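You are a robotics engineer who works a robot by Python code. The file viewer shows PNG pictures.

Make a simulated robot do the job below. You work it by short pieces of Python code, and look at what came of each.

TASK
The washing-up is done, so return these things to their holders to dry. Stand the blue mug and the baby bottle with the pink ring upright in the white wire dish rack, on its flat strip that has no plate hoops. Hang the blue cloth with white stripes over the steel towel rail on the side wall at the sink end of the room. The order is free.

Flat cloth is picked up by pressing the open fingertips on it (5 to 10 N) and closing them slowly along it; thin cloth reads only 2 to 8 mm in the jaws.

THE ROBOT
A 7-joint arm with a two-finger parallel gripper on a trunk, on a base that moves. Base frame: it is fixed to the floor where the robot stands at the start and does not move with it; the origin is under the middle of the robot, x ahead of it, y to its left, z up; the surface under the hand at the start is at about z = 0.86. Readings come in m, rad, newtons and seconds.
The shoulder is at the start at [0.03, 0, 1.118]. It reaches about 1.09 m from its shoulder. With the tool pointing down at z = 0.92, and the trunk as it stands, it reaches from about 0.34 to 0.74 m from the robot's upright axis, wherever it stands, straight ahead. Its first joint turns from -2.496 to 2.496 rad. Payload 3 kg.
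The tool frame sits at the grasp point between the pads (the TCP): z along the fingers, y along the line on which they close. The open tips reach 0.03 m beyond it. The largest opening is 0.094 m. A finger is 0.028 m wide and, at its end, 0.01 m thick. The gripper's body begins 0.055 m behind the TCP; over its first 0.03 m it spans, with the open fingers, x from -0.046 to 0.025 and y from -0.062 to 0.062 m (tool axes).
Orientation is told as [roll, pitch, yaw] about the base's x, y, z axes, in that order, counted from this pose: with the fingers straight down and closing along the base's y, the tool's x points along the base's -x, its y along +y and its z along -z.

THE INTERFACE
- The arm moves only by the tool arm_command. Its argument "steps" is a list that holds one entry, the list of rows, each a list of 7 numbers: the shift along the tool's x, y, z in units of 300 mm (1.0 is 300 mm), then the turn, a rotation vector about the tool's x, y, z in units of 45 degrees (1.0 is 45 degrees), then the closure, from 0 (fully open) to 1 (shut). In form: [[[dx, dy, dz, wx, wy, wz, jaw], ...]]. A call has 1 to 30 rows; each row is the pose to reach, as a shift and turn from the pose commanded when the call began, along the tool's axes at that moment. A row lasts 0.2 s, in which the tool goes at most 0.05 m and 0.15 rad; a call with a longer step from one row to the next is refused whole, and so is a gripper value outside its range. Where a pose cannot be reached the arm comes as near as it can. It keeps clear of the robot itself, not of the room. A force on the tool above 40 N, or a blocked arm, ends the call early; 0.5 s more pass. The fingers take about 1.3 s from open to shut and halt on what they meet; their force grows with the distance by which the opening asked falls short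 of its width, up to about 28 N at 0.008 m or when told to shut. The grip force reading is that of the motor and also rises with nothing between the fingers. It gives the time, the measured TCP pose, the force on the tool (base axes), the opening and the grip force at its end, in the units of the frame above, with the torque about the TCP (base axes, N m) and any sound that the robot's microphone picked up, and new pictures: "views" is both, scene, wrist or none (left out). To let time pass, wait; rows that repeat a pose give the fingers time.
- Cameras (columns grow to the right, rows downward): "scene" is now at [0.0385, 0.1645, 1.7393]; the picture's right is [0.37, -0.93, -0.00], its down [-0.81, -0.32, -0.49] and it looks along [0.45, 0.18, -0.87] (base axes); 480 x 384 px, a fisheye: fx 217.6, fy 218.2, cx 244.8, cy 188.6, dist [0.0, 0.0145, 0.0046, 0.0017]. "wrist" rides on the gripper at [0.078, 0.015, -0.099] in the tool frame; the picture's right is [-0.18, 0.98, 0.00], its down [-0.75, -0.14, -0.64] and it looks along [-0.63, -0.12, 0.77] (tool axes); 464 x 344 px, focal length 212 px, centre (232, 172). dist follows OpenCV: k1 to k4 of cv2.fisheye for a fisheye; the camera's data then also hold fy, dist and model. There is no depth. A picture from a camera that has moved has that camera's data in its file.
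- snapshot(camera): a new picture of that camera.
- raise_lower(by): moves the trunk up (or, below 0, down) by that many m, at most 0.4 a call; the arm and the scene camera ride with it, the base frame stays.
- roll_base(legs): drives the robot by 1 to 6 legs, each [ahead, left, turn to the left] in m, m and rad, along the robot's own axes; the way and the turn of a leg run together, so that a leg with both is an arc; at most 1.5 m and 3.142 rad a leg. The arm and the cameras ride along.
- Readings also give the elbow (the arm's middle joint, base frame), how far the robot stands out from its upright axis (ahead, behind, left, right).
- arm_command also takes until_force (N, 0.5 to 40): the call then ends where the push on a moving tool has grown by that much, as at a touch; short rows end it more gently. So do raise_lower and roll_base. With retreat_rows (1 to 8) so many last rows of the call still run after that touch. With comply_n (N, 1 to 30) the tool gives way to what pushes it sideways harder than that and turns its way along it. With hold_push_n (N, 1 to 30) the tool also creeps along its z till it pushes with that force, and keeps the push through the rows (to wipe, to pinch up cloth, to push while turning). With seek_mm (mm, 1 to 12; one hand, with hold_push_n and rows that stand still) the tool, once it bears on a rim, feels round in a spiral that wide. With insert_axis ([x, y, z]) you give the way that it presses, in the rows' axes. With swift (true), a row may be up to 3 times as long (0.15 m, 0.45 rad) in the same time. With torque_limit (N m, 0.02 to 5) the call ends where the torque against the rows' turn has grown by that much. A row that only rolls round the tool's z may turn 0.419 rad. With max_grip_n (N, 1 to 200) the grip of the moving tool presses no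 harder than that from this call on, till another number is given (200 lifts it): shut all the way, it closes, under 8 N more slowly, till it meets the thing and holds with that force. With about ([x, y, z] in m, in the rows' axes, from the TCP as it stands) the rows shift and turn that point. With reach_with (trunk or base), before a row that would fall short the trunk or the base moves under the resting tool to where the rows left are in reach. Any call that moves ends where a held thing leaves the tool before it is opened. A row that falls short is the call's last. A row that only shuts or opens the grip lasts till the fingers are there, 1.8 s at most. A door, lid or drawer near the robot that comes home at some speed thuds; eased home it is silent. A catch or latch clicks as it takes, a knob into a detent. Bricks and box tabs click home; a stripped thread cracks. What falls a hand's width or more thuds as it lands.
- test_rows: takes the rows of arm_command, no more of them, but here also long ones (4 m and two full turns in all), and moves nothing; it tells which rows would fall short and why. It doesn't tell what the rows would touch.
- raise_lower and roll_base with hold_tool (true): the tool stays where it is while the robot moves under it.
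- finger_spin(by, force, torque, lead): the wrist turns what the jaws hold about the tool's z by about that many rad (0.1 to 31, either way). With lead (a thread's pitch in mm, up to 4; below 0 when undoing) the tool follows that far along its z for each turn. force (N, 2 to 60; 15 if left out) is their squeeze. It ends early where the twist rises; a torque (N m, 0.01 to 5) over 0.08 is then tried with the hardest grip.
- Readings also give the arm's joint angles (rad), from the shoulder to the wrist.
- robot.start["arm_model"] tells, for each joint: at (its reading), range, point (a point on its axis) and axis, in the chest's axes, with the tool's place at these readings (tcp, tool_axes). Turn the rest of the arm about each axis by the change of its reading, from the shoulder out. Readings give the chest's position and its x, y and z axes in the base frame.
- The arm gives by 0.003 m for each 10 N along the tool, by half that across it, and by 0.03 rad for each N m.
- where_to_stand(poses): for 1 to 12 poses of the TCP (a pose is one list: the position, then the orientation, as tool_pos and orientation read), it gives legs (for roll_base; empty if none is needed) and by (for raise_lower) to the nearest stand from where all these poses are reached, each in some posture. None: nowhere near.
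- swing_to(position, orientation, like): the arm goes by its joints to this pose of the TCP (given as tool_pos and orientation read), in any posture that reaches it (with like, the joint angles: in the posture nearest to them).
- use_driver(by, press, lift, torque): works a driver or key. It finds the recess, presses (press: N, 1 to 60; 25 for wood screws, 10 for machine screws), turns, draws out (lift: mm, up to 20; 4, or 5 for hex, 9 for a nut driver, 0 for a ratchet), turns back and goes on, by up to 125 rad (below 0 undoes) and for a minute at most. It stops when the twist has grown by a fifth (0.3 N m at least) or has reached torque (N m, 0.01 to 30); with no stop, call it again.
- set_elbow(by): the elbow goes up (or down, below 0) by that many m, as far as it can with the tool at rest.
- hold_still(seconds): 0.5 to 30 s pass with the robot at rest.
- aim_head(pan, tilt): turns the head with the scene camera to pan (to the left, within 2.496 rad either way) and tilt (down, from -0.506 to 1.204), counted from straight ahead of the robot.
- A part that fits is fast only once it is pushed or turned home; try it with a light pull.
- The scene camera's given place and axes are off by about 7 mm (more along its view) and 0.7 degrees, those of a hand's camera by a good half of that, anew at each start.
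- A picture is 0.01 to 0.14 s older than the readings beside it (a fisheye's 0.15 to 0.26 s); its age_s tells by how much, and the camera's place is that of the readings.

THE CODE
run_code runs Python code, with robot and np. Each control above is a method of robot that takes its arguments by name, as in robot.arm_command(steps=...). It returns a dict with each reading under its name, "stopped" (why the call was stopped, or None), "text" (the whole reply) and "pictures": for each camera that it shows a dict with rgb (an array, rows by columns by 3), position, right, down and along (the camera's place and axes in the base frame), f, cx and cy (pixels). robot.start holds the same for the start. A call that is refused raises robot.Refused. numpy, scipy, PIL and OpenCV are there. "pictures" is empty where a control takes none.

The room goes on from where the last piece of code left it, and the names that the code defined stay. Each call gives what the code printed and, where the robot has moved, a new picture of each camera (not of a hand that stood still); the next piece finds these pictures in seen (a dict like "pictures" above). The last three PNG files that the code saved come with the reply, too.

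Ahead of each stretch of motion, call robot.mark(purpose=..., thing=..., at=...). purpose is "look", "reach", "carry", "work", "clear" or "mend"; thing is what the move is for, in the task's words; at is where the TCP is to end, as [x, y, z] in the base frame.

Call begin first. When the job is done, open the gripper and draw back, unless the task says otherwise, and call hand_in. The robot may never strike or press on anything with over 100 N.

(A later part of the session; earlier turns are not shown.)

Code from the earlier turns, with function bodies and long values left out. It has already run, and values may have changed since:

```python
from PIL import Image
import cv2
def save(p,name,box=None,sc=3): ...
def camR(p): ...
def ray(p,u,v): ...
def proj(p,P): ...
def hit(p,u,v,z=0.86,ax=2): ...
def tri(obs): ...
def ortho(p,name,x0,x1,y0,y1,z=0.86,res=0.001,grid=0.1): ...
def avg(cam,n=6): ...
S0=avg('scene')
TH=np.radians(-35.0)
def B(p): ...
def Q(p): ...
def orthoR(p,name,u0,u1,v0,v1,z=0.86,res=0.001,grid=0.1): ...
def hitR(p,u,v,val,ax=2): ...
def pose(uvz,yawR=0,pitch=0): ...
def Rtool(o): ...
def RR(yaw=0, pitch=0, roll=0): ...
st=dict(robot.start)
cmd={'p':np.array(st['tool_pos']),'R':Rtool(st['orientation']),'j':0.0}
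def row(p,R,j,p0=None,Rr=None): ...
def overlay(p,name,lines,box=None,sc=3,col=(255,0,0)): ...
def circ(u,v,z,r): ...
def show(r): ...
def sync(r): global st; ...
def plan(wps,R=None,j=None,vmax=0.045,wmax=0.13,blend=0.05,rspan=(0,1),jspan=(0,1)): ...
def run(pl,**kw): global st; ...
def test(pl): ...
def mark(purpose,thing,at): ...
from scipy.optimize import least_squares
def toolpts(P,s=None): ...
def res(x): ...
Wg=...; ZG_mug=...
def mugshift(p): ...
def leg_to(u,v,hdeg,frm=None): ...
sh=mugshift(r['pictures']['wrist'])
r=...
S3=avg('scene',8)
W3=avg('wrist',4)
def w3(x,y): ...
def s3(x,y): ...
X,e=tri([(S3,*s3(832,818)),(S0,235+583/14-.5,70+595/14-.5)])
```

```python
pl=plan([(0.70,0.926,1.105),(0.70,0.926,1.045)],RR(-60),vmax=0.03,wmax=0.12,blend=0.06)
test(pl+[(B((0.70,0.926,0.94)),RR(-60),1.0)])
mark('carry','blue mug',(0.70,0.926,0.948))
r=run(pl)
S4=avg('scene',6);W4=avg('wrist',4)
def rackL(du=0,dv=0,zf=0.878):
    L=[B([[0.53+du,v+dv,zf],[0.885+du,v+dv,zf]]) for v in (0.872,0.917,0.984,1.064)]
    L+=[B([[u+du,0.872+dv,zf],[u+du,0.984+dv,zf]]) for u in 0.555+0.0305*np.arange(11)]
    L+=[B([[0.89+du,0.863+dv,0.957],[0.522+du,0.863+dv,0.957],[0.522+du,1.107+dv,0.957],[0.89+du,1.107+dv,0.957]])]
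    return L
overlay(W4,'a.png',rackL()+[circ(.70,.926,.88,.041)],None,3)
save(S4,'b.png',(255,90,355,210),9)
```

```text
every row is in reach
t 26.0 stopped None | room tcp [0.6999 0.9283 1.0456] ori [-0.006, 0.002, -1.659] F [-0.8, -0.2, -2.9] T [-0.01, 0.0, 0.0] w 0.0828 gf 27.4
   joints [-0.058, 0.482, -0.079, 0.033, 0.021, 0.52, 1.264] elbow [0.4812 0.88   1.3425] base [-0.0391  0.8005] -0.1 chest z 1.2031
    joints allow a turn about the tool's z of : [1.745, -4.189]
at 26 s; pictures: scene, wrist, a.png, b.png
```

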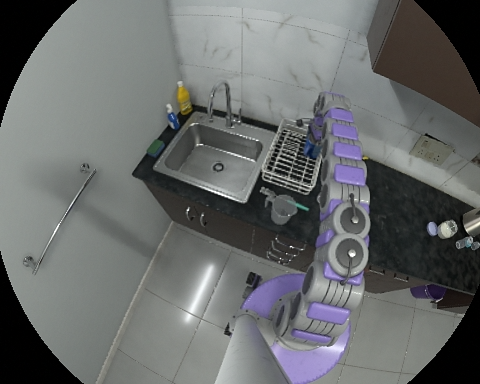

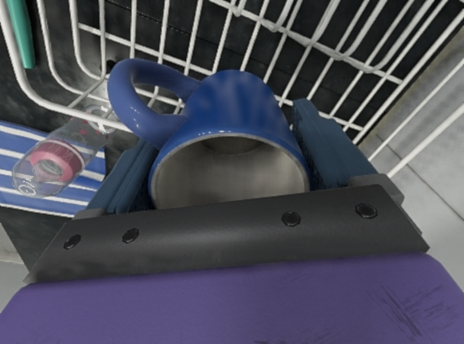

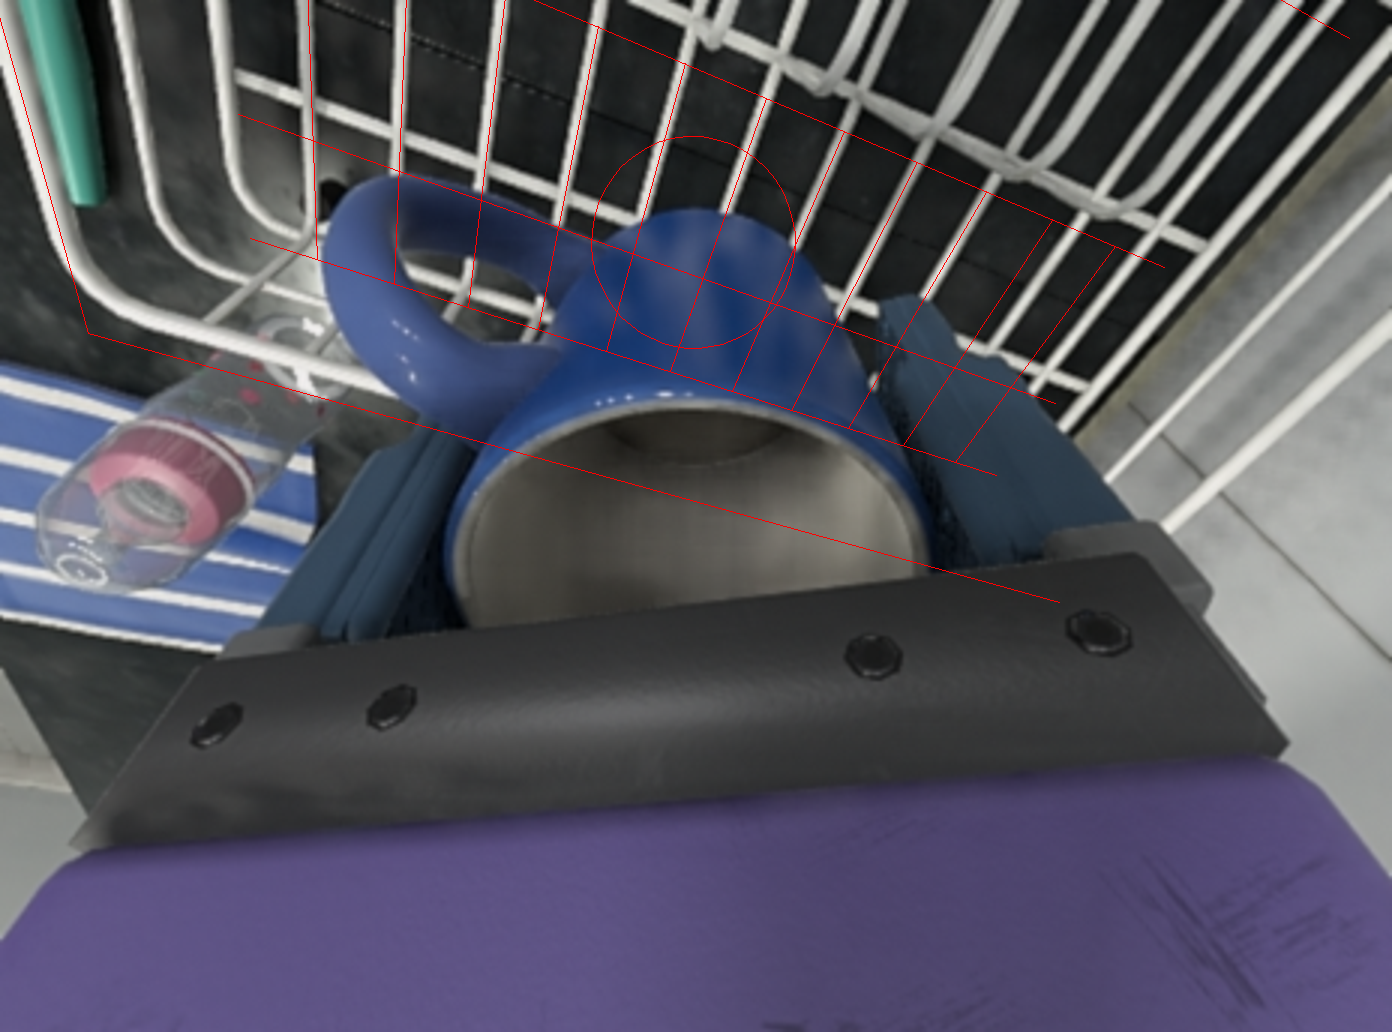

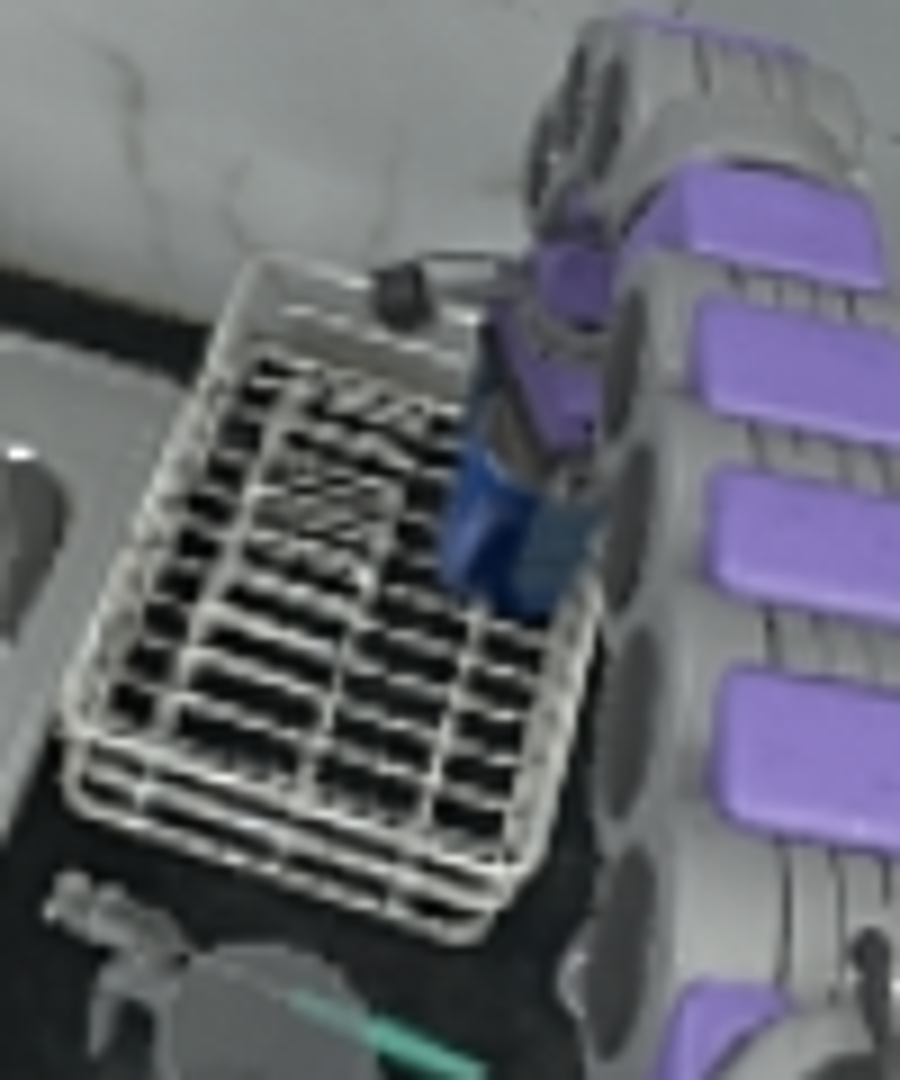

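```python
def k3(x,y): return (x/3-.5,y/3-.5)
X,e=tri([(W3,*w3(550,415)),(W4,*k3(308,97))]);print('w1xA',Q(X),e)
for z in (0.868,0.875):
    print(z,'A',[hitR(W4,*k3(*q),z)[:2] for q in ((308,97),(400,128),(487,160),(567,190),(645,217),(1085,387))])
    print(z,'B',[hitR(W4,*k3(*q),z)[:2] for q in ((693,22),(778,60),(858,96),(1205,245))])
for z in (0.945,0.955):
    print(z,'top',[hitR(W4,*k3(*q),z)[:2] for q in ((200,333),(380,385),(30,125))])
    print(z,'hoop',[hitR(W4,*k3(*q),z-0.015)[:2] for q in ((712,45),(820,92),(1020,176),(1105,214))])
# mug in the tool frame
eg=np.array([(447,550),(470,478),(560,415),(690,398),(820,425),(905,495),(930,560)])/3-.5
Rt=Rtool(st['orientation']);tp=np.array(st['tool_pos'])
def res(x):
    return [np.linalg.norm(hitR(W4,*q,x[2])[:2]-x[:2])-0.0405 for q in eg]
f=least_squares(res,[.7,.93,1.07]);print(f.x,Q(tp),np.abs(f.fun).max())
for z in (0.86,):print('bottle base',hitR(W4,*k3(290,350),z))
X,e=tri([(W3,*w3(165,350)),(W4,*k3(150,500))]);print('ring top approx',Q(X),e)
save(W4,'a.png',(0,90,130,210),9)
```

```text
w1xA [0.5534 0.9249 0.8689] [array([ 3.2, -1.8]), array([3.7, 4.8])]
0.868 A [array([0.5492, 0.9281]), array([0.5817, 0.929 ]), array([0.6141, 0.929 ]), array([0.6456, 0.9288]), array([0.6778, 0.9294]), array([0.9004, 0.9259])]
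0.868 B [array([0.6759, 0.9953]), array([0.7079, 0.9951]), array([0.7398, 0.9949]), array([0.9016, 0.9962])]
0.875 A [array([0.5524, 0.93  ]), array([0.5841, 0.9309]), array([0.6157, 0.9309]), array([0.6464, 0.9307]), array([0.6777, 0.9313]), array([0.8948, 0.9279])]
0.875 B [array([0.6759, 0.9955]), array([0.7071, 0.9954]), array([0.7382, 0.9952]), array([0.8959, 0.9964])]
0.945 top [array([0.5475, 0.8667]), array([0.6047, 0.8665]), array([0.5123, 0.9174])]
0.945 hoop [array([0.6824, 0.9944]), array([0.7149, 0.9944]), array([0.7819, 0.9952]), array([0.814, 0.995])]
0.955 top [array([0.5539, 0.8736]), array([0.6082, 0.8734]), array([0.5205, 0.9217])]
0.955 hoop [array([0.6821, 0.9948]), array([0.7131, 0.9949]), array([0.777 , 0.9956]), array([0.8075, 0.9954])]
[0.7004 0.9271 1.0715] [0.6999 0.9283 1.0456] 0.0005374279009713254
bottle base [0.533  0.8132 0.86  ]
ring top approx [0.533  0.7978 0.9619] [array([ 2. , -1.9]), array([2.2, 2. ])]
at 26 s; pictures: a.png
```

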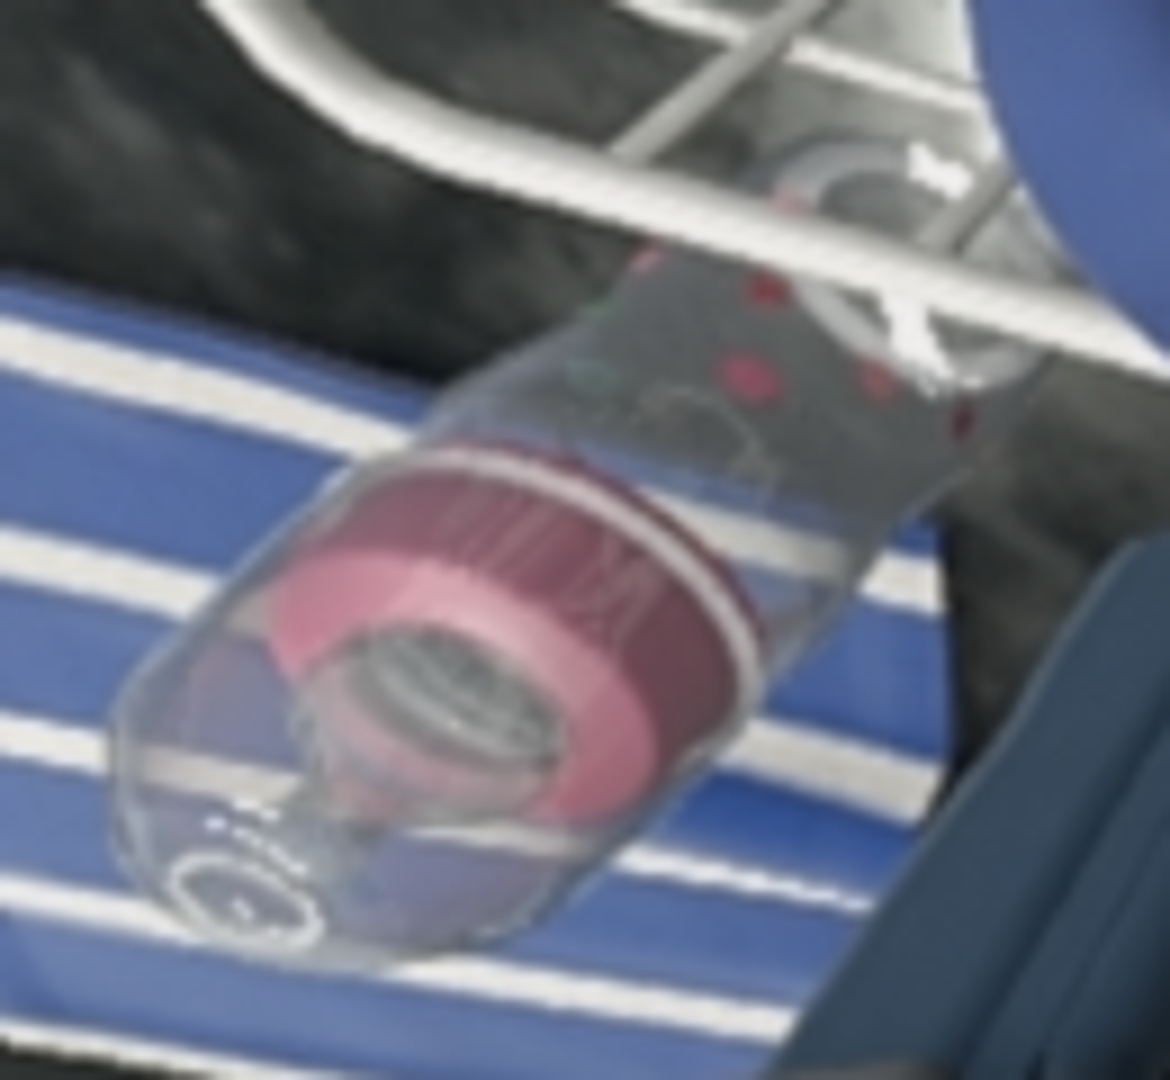

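```python
sync(st)
mark('carry','blue mug',(0.703,0.935,0.945))
pl=plan([(0.703,0.935,1.02),(0.703,0.935,0.968)],RR(-60),vmax=0.014,blend=0.015)
r=run(pl)
if not r['stopped'] and r['wrist_force'][2]<-1:
    r=run(plan([(0.703,0.935,0.932)],vmax=0.0025),until_force=2.5,views='both')
    print(r['text'])
W5=avg('wrist',3);save(W5,'a.png',None,3)
```

```text
t 28.7 stopped None | room tcp [0.7038 0.934  0.9698] ori [0.001, 0.0, -1.658] F [0.2, -0.8, -2.0] T [0.01, -0.04, 0.0] w 0.0828 gf 27.5
   joints [-0.07, 0.529, -0.075, 0.021, 0.0, 0.487, 1.271] elbow [0.4868 0.8851 1.2801] base [-0.0391  0.8005] -0.1 chest z 1.2031
    joints allow a turn about the tool's z of : [1.745, -4.189]
t 31.2 stopped stopped in row 10: the force on the tool changed by as much as was asked; the commanded pose now lies on the row's line, as far along as the tool got | room tcp [0.7053 0.9328 0.9539] ori [0.001, 0.0, -1.658] F [-0.3, -0.3, -2.5] T [-0.02, 0.01, 0.0] w 0.0828 gf 27.6
   joints [-0.075, 0.545, -0.072, 0.009, -0.007, 0.489, 1.269] elbow [0.4871 0.8854 1.2627] base [-0.0393  0.8005] -0.1 chest z 1.2031
    joints allow a turn about the tool's z of : [1.745, -4.189]
    stopped in row 10 : the force on the tool changed by as much as was asked; the commanded pose now lies on the row's line, as far along as the tool got
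t: 31.2
tool_pos: [1.1128, 0.3596, 0.9539]
orientation: [0.001, 0.0, -1.658]
wrist_force: [-0.3, -0.3, -2.5]
ft_torque: [-0.02, 0.01, 0.0]
width: 0.0828
finger_force: 27.6
joint angles: [-0.075, 0.545, -0.072, 0.009, -0.007, 0.489, 1.269]
elbow: [0.9069, 0.4459, 1.2627]
joints allow a turn about the tool's z of: [1.745, -4.189]
trunk travel left (down, up): [-0.21, 0.18]
robot x, y, heading: [0.427, 0.6783, -0.612]
stands out: [0.805, 0.286, 0.258, 0.256]
chest position: [0.4347, 0.6766, 1.2031]
chest axes: [[0.821, -0.5709, -0.0039], [0.5709, 0.821, -0.0014], [0.004, -0.0011, 1.0]]
head pan, tilt: [0.382, 1.058]
stopped in row 10: the force on the tool changed by as much as was asked; the commanded pose now lies on the row's line, as far along as the tool got
at 31 s; pictures: scene, wrist, a.png
```

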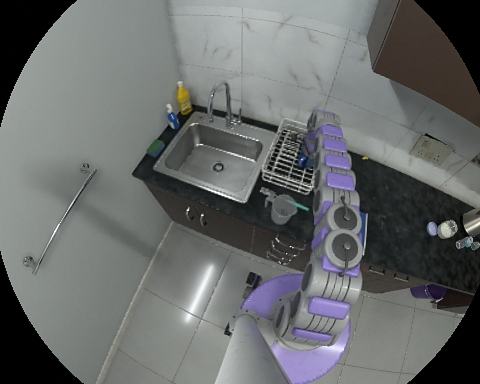

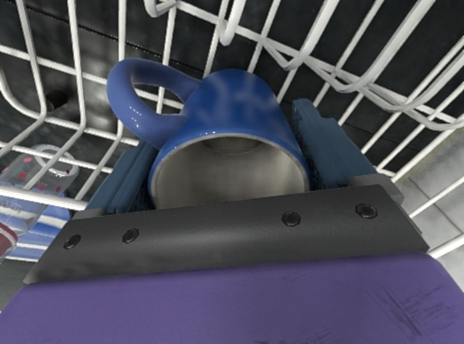

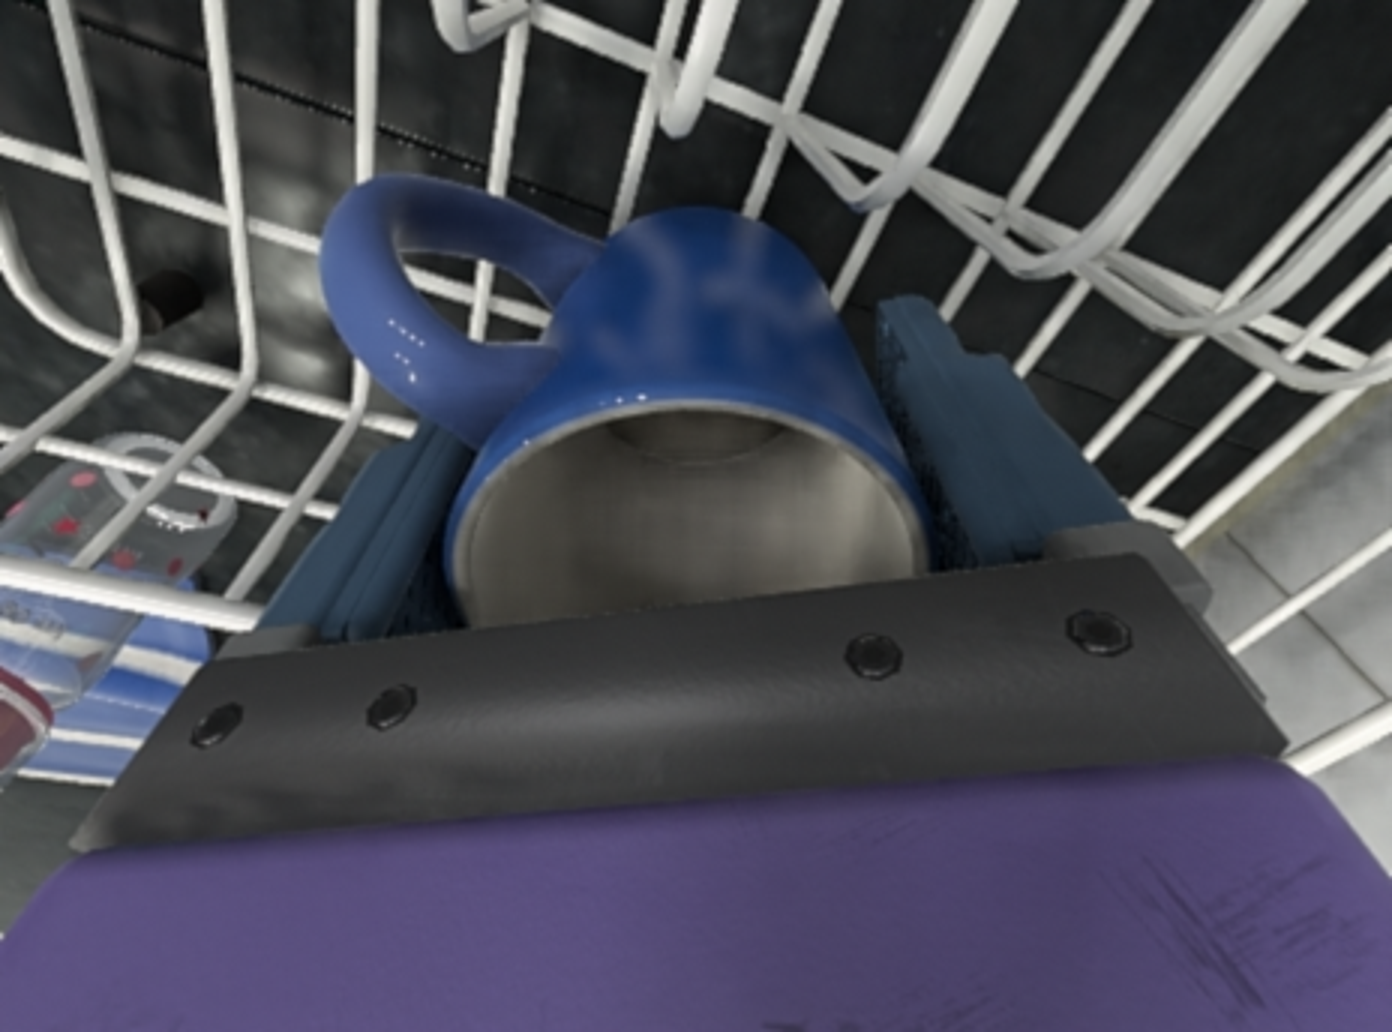

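```python
for a,b in (((308,97),(100,178)),((400,128),(237,220)),((778,60),(788,120)),((693,22),(660,62))):
    X,e=tri([(W4,*k3(*a)),(W5,*k3(*b))]);print(Q(X),e)
print('mug base now',st['tool_pos'][2]-(ZG_mug-0.86))
X,e=tri([(W4,*k3(290,350)),(W5,*k3(160,482))]);print('bottle base',Q(X),e)
```

```text
[0.5625 0.9341 0.8948] [array([1.2, 2. ]), array([-2.3, -2.7])]
[0.5936 0.9368 0.9003] [array([1. , 1.5]), array([-1.8, -2. ])]
[0.7017 0.9963 0.9166] [array([-0.8,  0.4]), array([ 1.2, -0.5])]
[0.6762 0.997  0.9221] [array([0.3, 0.3]), array([-0.5, -0.5])]
mug base now 0.8855999999999999
bottle base [0.5421 0.8204 0.873 ] [array([2.1, 1.5]), array([-3. , -1.7])]
at 31 s; pictures: none, as the robot has not moved
```

```python
q=Q(cmd['p'])
mark('carry','blue mug',(q[0],q[1],q[2]-0.003))
pl=plan([(q[0],q[1],q[2]-0.003)],vmax=0.001)
r=run(pl+[pl[-1]]*2,views='wrist')
```

```text
t 32.8 stopped None | room tcp [0.7039 0.9341 0.9526] ori [0.0, -0.004, -1.657] F [0.3, -0.1, 5.5] T [0.01, 0.33, 0.02] w 0.0828 gf 27.4
   joints [-0.079, 0.548, -0.07, 0.005, -0.012, 0.49, 1.271] elbow [0.487  0.886  1.2613] base [-0.0391  0.8005] -0.1 chest z 1.2027
    mean force : [-0.45, 0.0, 3.97]
    joints allow a turn about the tool's z of : [1.745, -4.189]
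at 33 s; pictures: scene, wrist
```

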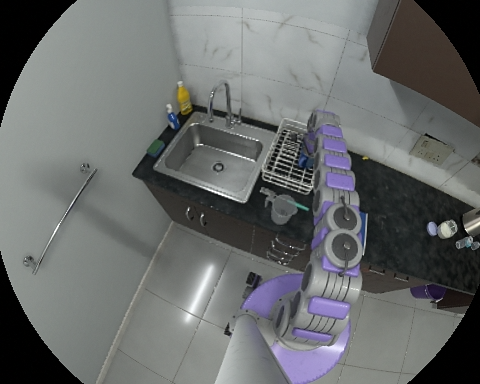

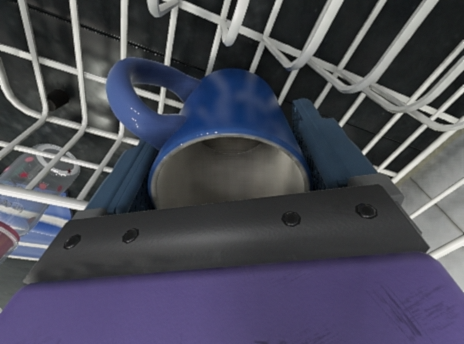

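```python
q=Q(cmd['p'])
mark('clear','blue mug',(q[0],q[1],1.05))
r=run([(cmd['p'],cmd['R'],0.0)])
r=run(plan([(q[0],q[1],1.045)],vmax=0.022),views='wrist');W6=r['pictures']['wrist']
if not r['stopped']:
    mark('reach','baby bottle with the pink ring',(0.545,0.803,0.965))
    r=run(plan([(0.66,0.90,1.075),(0.56,0.815,1.075),(0.544,0.803,1.06)],RR(-90),j=0.17,vmax=0.04))
W7=avg('wrist',4)
save(W6,'a.png',None,2)
overlay(W7,'b.png',[circ(.544,.803,z,.023) for z in (.86,.96)],None,3)
```

```text
t 33.9 stopped None | room tcp [0.7035 0.9334 0.953 ] ori [-0.005, -0.005, -1.658] F [0.2, -0.5, 0.5] T [0.03, -0.01, 0.01] w 0.094 gf 0.0
   joints [-0.079, 0.546, -0.072, 0.009, -0.016, 0.49, 1.271] elbow [0.4868 0.8852 1.2613] base [-0.0391  0.8005] -0.1 chest z 1.2023
    mean force : [-0.04, -0.07, -0.03]
    joints allow a turn about the tool's z of : [1.745, -4.189]
t 35.8 stopped None | room tcp [0.7029 0.9324 1.0446] ori [0.001, -0.008, -1.659] F [0.5, -0.7, 0.8] T [0.02, -0.02, -0.03] w 0.094 gf 0.1
   joints [-0.084, 0.487, -0.066, 0.026, 0.01, 0.522, 1.265] elbow [0.4826 0.8855 1.3359] base [-0.0391  0.8005] -0.1 chest z 1.2022
    joints allow a turn about the tool's z of : [1.745, -4.189]
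t 37.8 stopped None | room tcp [0.542  0.8032 1.0589] ori [0.006, 0.001, -2.184] F [0.4, -0.6, 0.5] T [0.02, 0.02, 0.0] w 0.0789 gf 0.1
   joints [0.009, 0.271, -0.009, 0.377, 0.016, 0.271, 1.569] elbow [0.3927 0.8034 1.4665] base [-0.0393  0.8005] -0.1 chest z 1.2024
    joints allow a turn about the tool's z of : [1.571, -4.712]
at 38 s; pictures: scene, wrist, a.png, b.png
```

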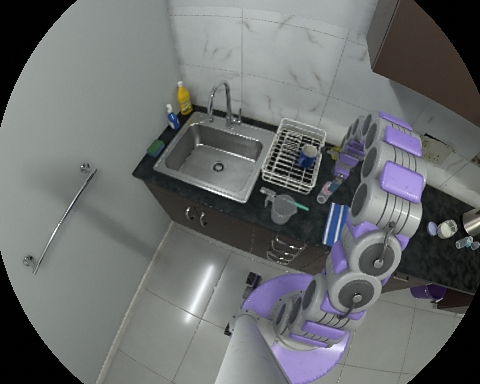

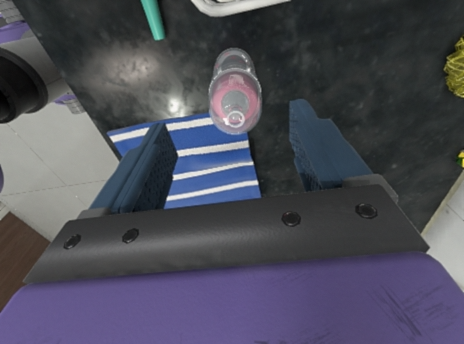

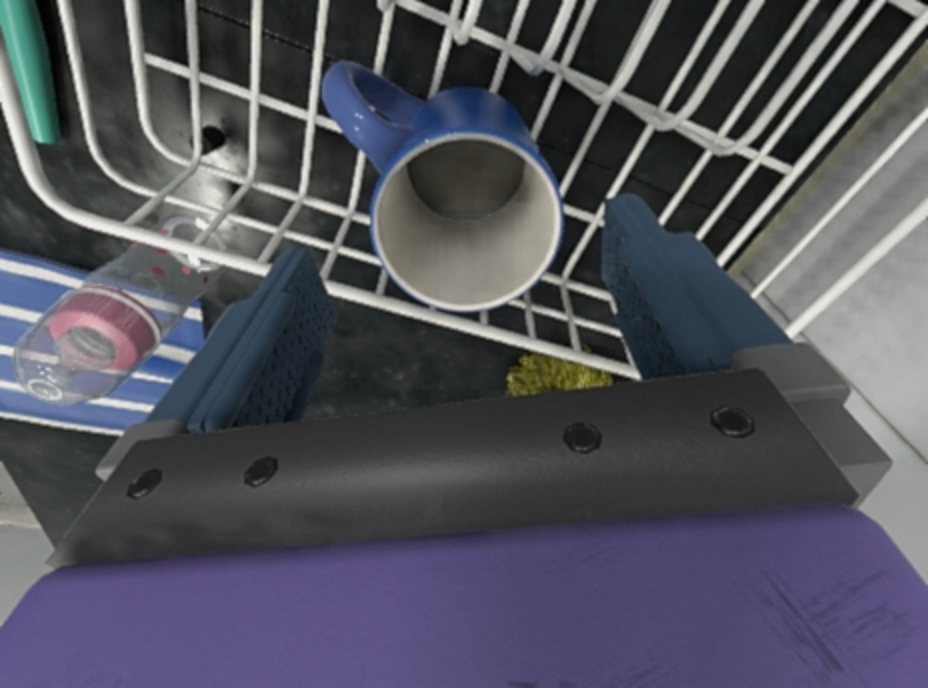

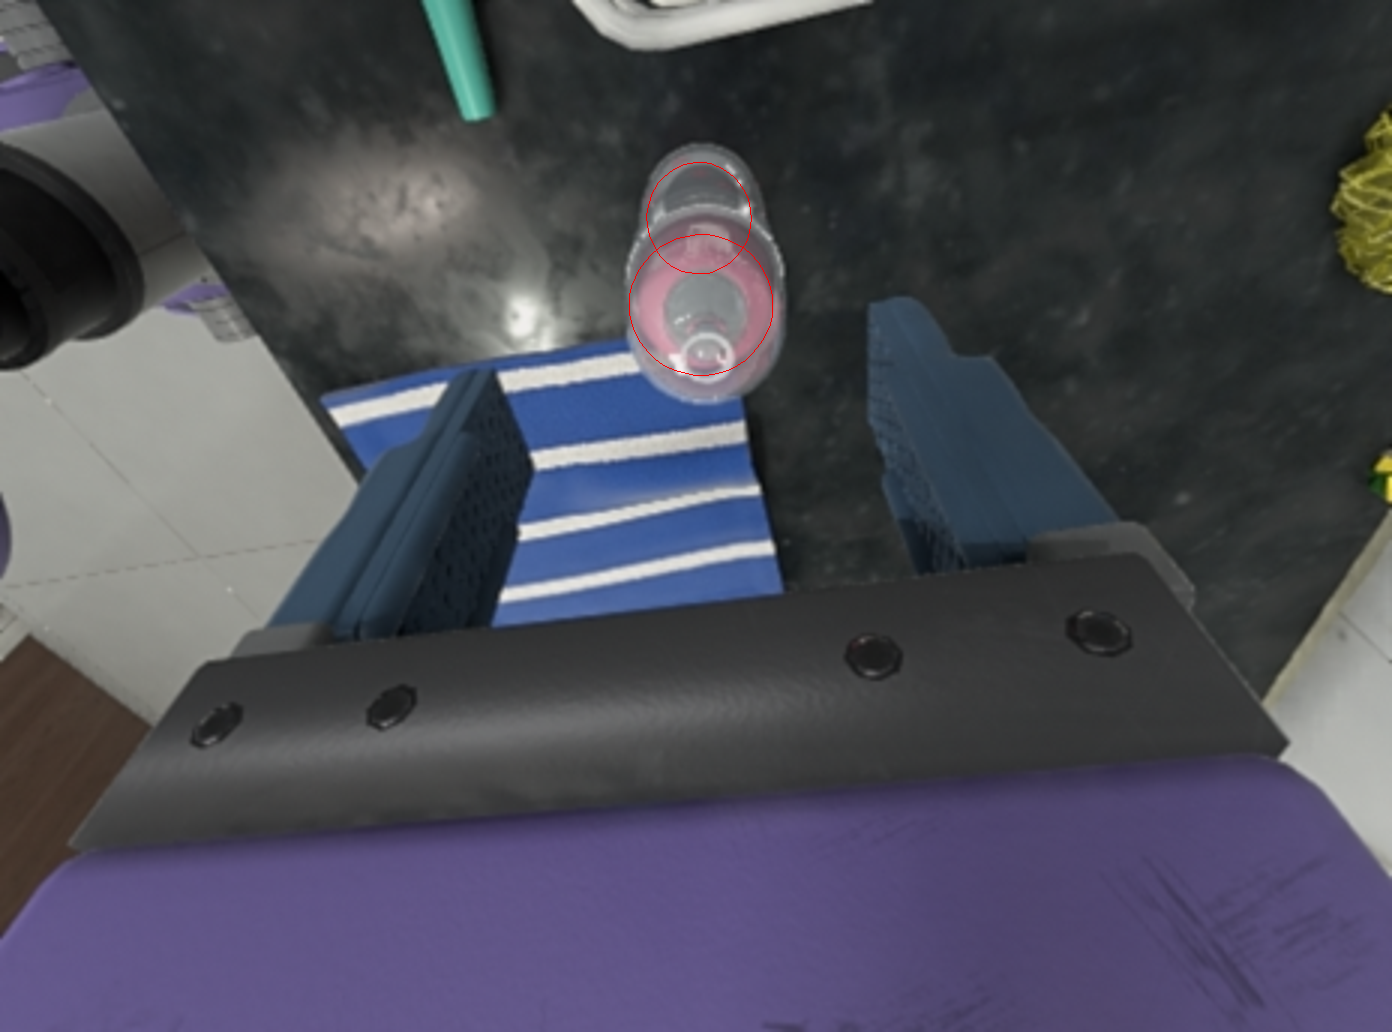

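```python
print('base',hitR(W7,*k3(701,201),0.862),'edge',hitR(W7,*k3(701,143),0.866))
for z in (0.99,1.0,1.01): print('top',hitR(W7,*k3(707,355),z))
X,e=tri([(W4,243/9-.5,90+905/9-.5),(W7,*k3(707,355))]);print(Q(X),e)
S7=avg('scene',6)
overlay(W7,'a.png',[circ(.5455,.809,z,.025) for z in (.862,.94)]+[circ(.5455,.809,1.0,.007)],(195,35,275,145),9)
overlay(S7,'b.png',[circ(.540,.80,z,.025) for z in (.862,.94)]+[circ(.540,.80,1.0,.007)],(285,135,355,215),12)
orthoR(W7,'c.png',0.28,0.65,0.5,0.9,0.862,0.0005,0.05)
```

```text
base [0.5464 0.8114 0.862 ] edge [0.5505 0.8335 0.866 ]
top [0.5452 0.8016 0.99  ]
top [0.5459 0.8064 1.    ]
top [0.5466 0.8111 1.01  ]
[0.5449 0.813  1.0099] [array([2. , 2.1]), array([-2.5, -2. ])]
at 38 s; pictures: a.png, b.png, c.png
```

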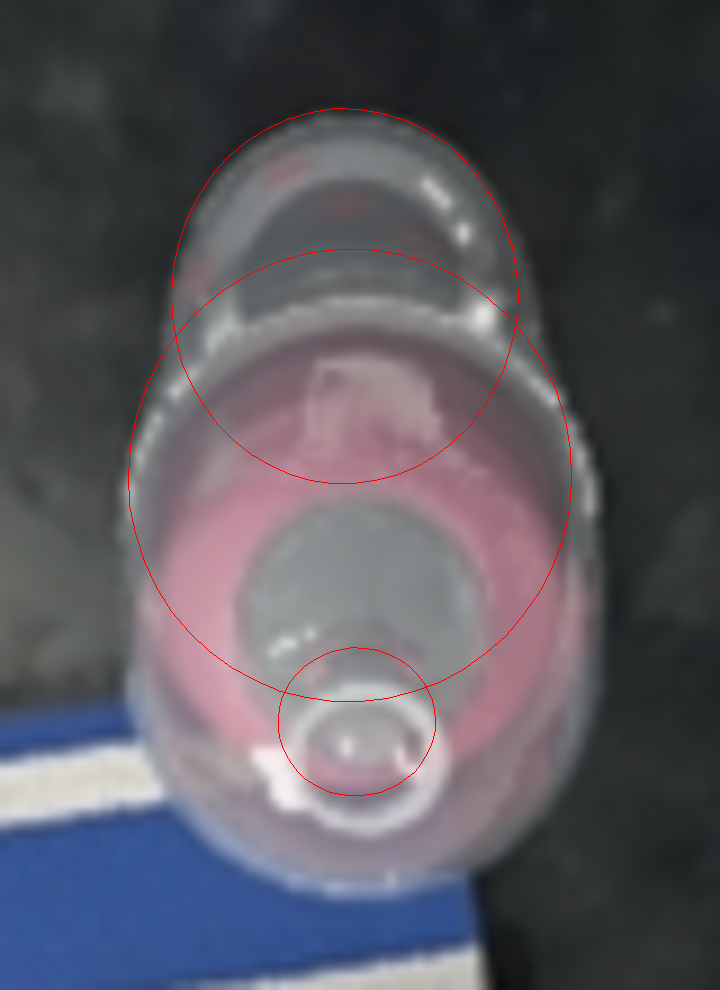

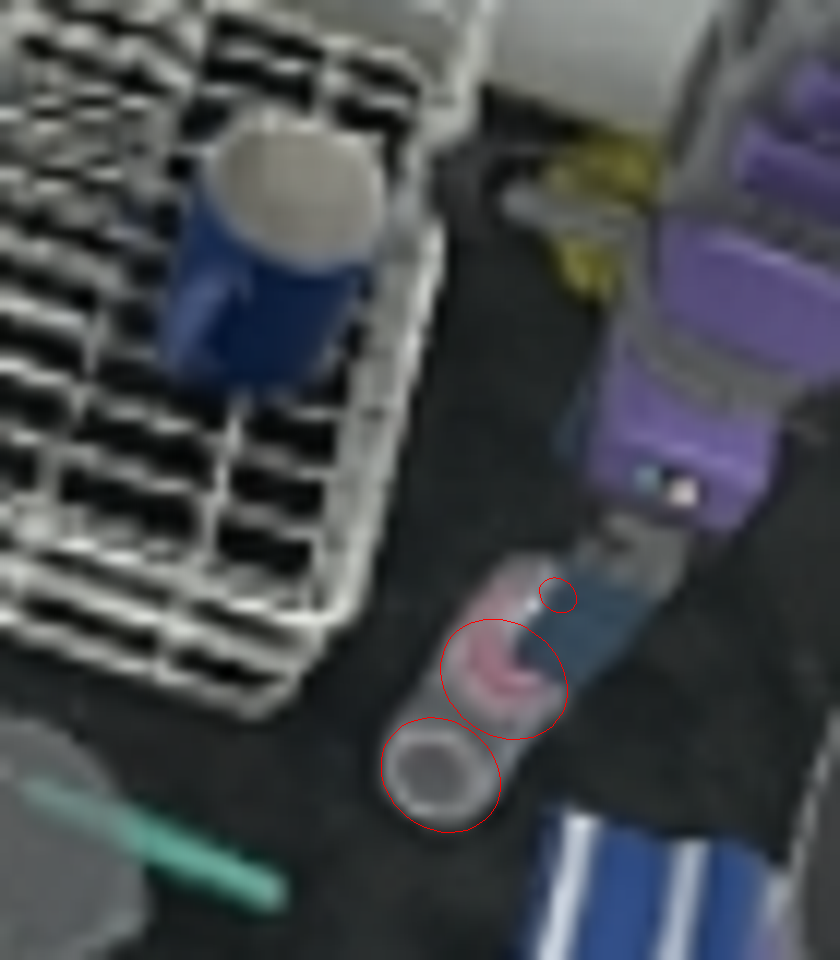

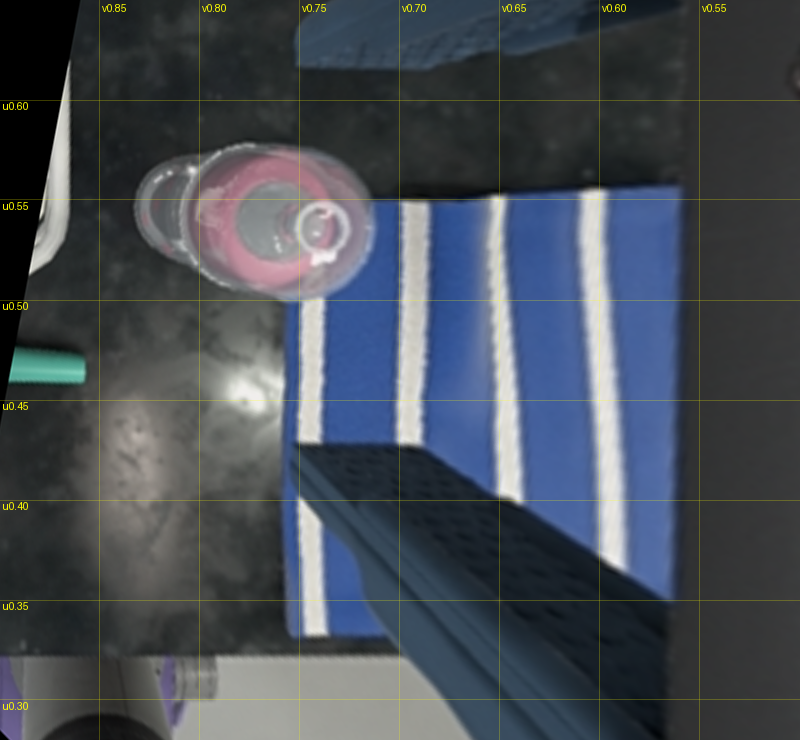

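```python
sync(st)
mark('reach','baby bottle with the pink ring',(0.546,0.8075,0.960))
r=run(plan([(0.546,0.8075,1.04),(0.546,0.8075,0.960)],RR(-90),vmax=0.018,blend=0.012))
if not r['stopped'] and abs(r['wrist_force'][2])<3:
    r=run([(cmd['p'],cmd['R'],1.0)],views='wrist',max_grip_n=20)
    Wb=r['pictures']['wrist'];ZG_bot=r['tool_pos'][2]
    if 0.04<r['width']<0.06:
        mark('carry','baby bottle with the pink ring',(0.60,0.925,1.08))
        r=run(plan([(0.546,0.8075,0.985)],vmax=0.007),views='wrist')
        im=np.hstack([Wb['rgb'],r['pictures']['wrist']['rgb']]);Image.fromarray(im).resize((1856,688),Image.BICUBIC).save('a.png')
```

```text
t 40.0 stopped None | room tcp [0.5457 0.807  0.9588] ori [0.0, -0.001, -2.181] F [-0.1, 0.0, 0.9] T [0.01, 0.02, -0.02] w 0.0789 gf 0.1
   joints [0.01, 0.34, -0.017, 0.374, 0.028, 0.208, 1.571] elbow [0.4219 0.8073 1.3905] base [-0.0391  0.8005] -0.1 chest z 1.2025
    joints allow a turn about the tool's z of : [1.571, -4.712]
t 41.3 stopped None | room tcp [0.5461 0.8072 0.9586] ori [-0.002, -0.006, -2.182] F [0.5, -0.1, 1.0] T [0.01, 0.02, 0.0] w 0.0512 gf 15.5
   joints [0.01, 0.34, -0.019, 0.372, 0.028, 0.211, 1.574] elbow [0.4215 0.8086 1.3894] base [-0.0391  0.8005] -0.1 chest z 1.2025
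    mean force : [0.1, 0.15, 0.16]
    joints allow a turn about the tool's z of : [1.571, -4.712]
t 42.9 stopped None | room tcp [0.5456 0.8066 0.9857] ori [-0.003, -0.006, -2.182] F [-0.5, 0.8, 0.1] T [0.05, 0.02, 0.03] w 0.0512 gf 16.4
   joints [0.012, 0.323, -0.021, 0.372, 0.031, 0.229, 1.574] elbow [0.4161 0.8099 1.4117] base [-0.0391  0.8005] -0.1 chest z 1.2024
    joints allow a turn about the tool's z of : [1.571, -4.712]
at 43 s; pictures: scene, wrist, a.png
```

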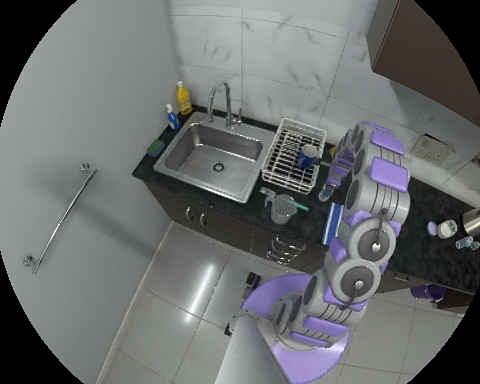

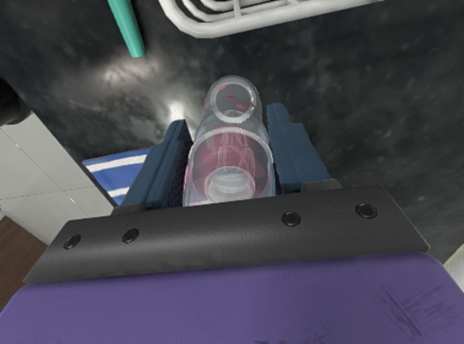

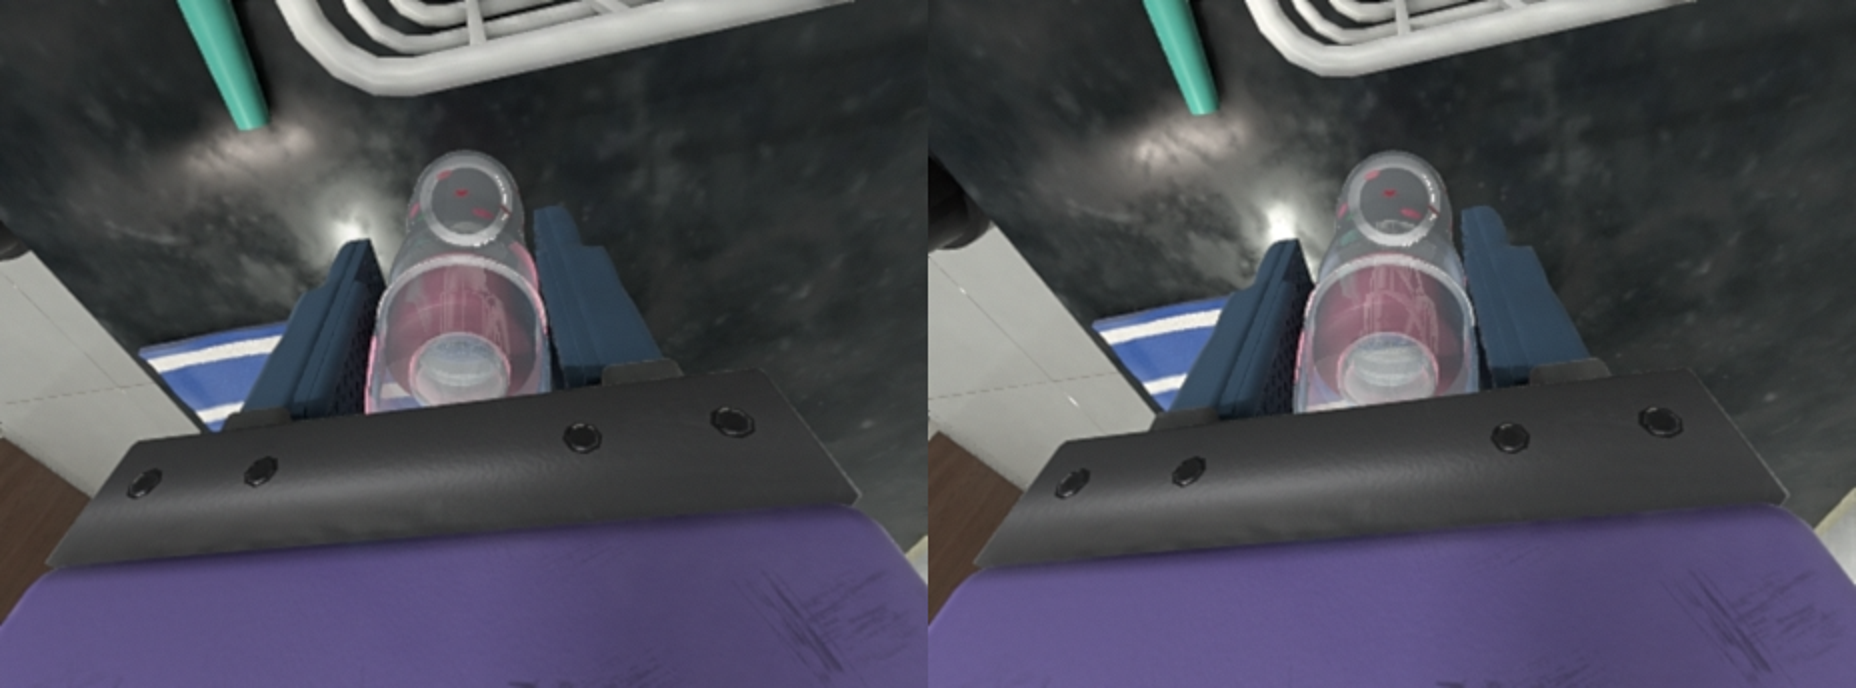

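```python
print('handle',[hitR(W6,x/2-.5,y/2-.5,0.94) for x,y in((322,85),(335,63),(345,130))])
mark('carry','baby bottle with the pink ring',(0.602,0.924,0.982))
r=run(plan([(0.546,0.8075,1.10),(0.602,0.922,1.10),(0.602,0.922,1.008)],RR(-90),vmax=0.028,blend=0.04))
W8=avg('wrist',4)
overlay(W8,'a.png',rackL(0.001,0.012,0.881)+[circ(.602,.922,.883,.022),circ(*Q(r['tool_pos'])[:2],r['tool_pos'][2]-0.0986,.022)],(100,0,400,220),4.5)
orthoR(W8,'b.png',0.5,0.72,0.84,1.02,0.881,0.00025,0.02)
```

```text
handle [array([0.6322, 0.9593, 0.94  ]), array([0.6362, 0.9687, 0.94  ]), array([0.6439, 0.9454, 0.94  ])]
t 46.0 stopped None | room tcp [0.603  0.9214 1.0086] ori [-0.003, -0.006, -2.182] F [-0.7, 0.2, -0.5] T [-0.01, -0.03, -0.01] w 0.0511 gf 16.6
   joints [-0.072, 0.365, -0.099, 0.267, 0.106, 0.326, 1.766] elbow [0.4347 0.8881 1.4   ] base [-0.0391  0.8005] -0.1 chest z 1.2022
    joints allow a turn about the tool's z of : [1.222, -4.712]
at 46 s; pictures: scene, wrist, a.png, b.png
```

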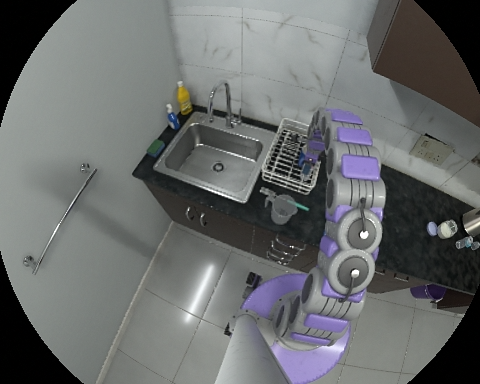

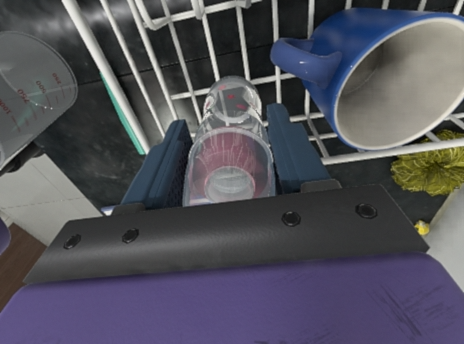

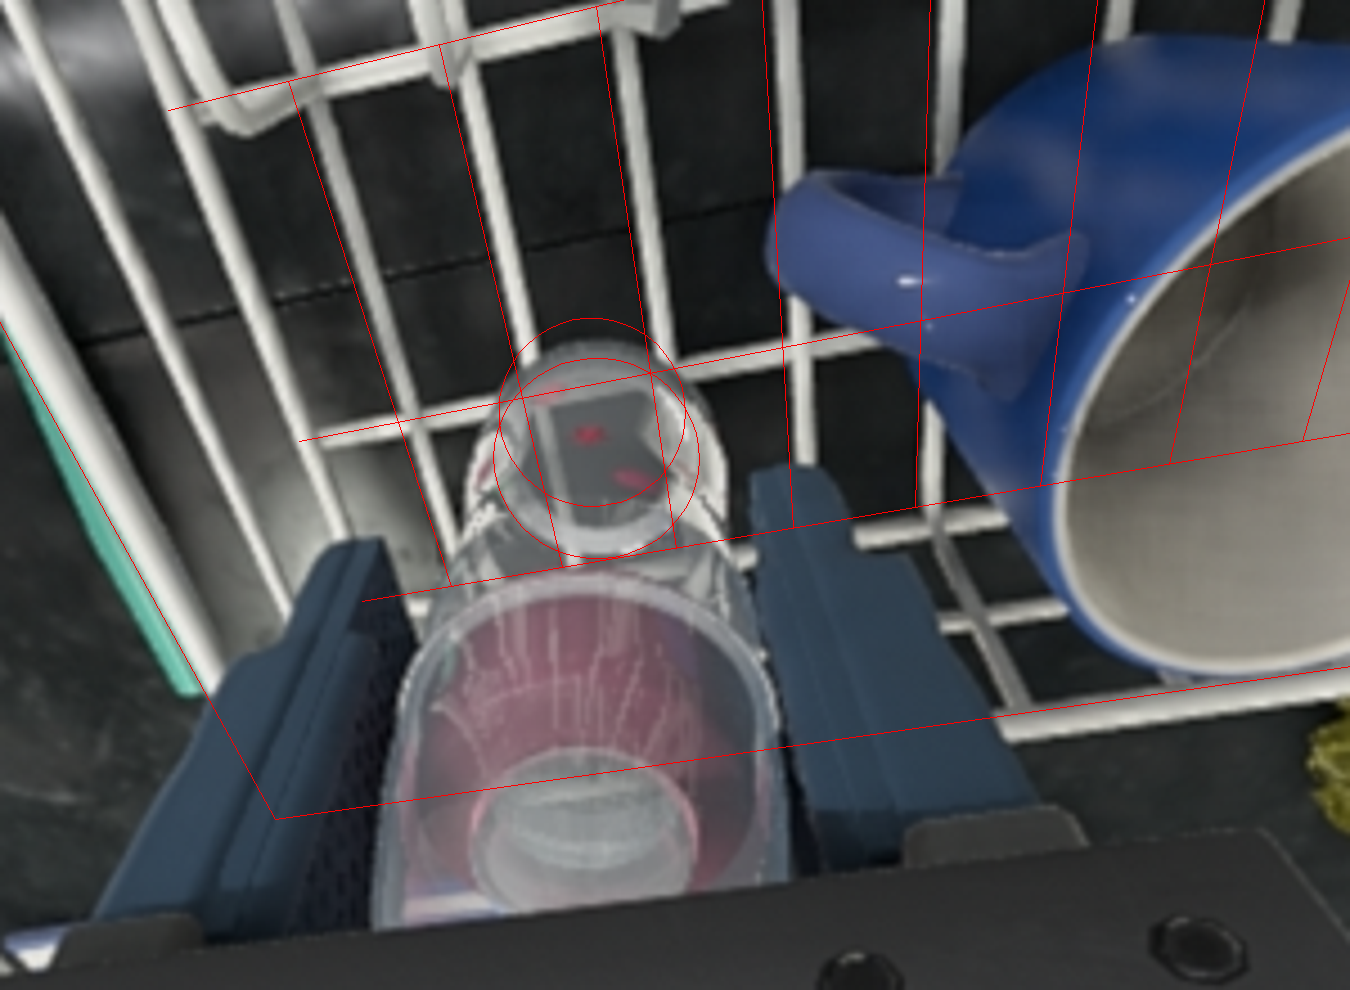

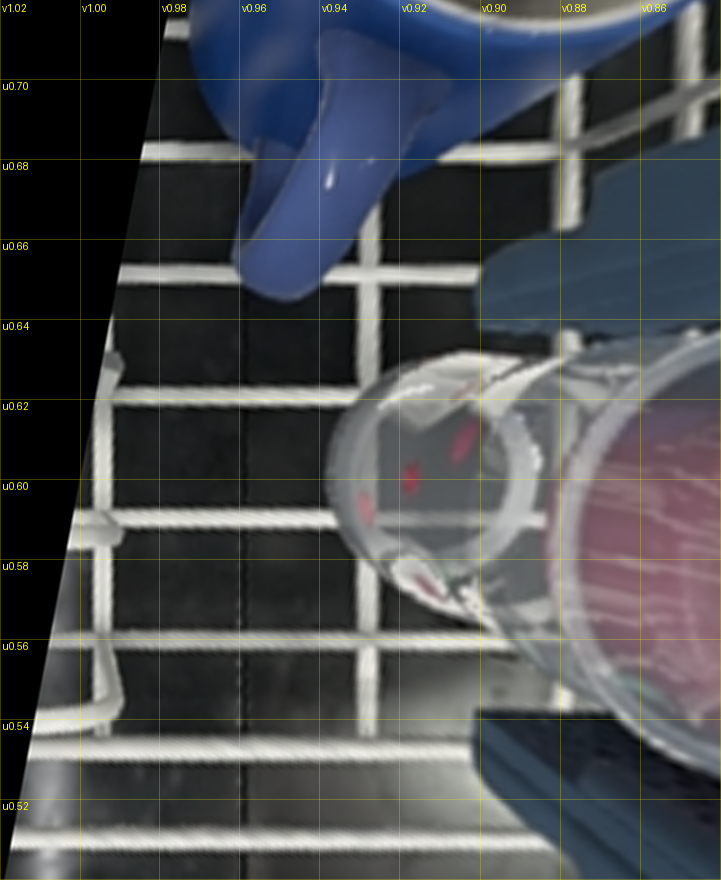

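```python
q=Q(cmd['p']);tu,tv=q[0]+0.0017,q[1]+0.0025
mark('carry','baby bottle with the pink ring',(tu,tv,0.983))
r=run(plan([(tu,tv,0.998),(tu,tv,0.974)],vmax=0.002,blend=0.004),until_force=2.0,views='both')
W9=avg('wrist',4)
save(W9,'a.png',(100,0,400,220),4.5)
orthoR(W9,'b.png',0.5,0.72,0.84,1.02,0.882,0.00025,0.02)
```

```text
t 49.8 stopped stopped in row 16: the force on the tool changed by as much as was asked; the commanded pose now lies on the row's line, as far along as the tool got | room tcp [0.6031 0.9245 0.9825] ori [-0.002, -0.006, -2.182] F [0.0, -0.3, 1.1] T [-0.03, -0.02, 0.02] w 0.0511 gf 16.5
   joints [-0.072, 0.38, -0.105, 0.265, 0.101, 0.311, 1.777] elbow [0.4384 0.8902 1.38  ] base [-0.0391  0.8005] -0.1 chest z 1.2022
    joints allow a turn about the tool's z of : [1.222, -4.712]
    stopped in row 16 : the force on the tool changed by as much as was asked; the commanded pose now lies on the row's line, as far along as the tool got
at 50 s; pictures: scene, wrist, a.png, b.png
```

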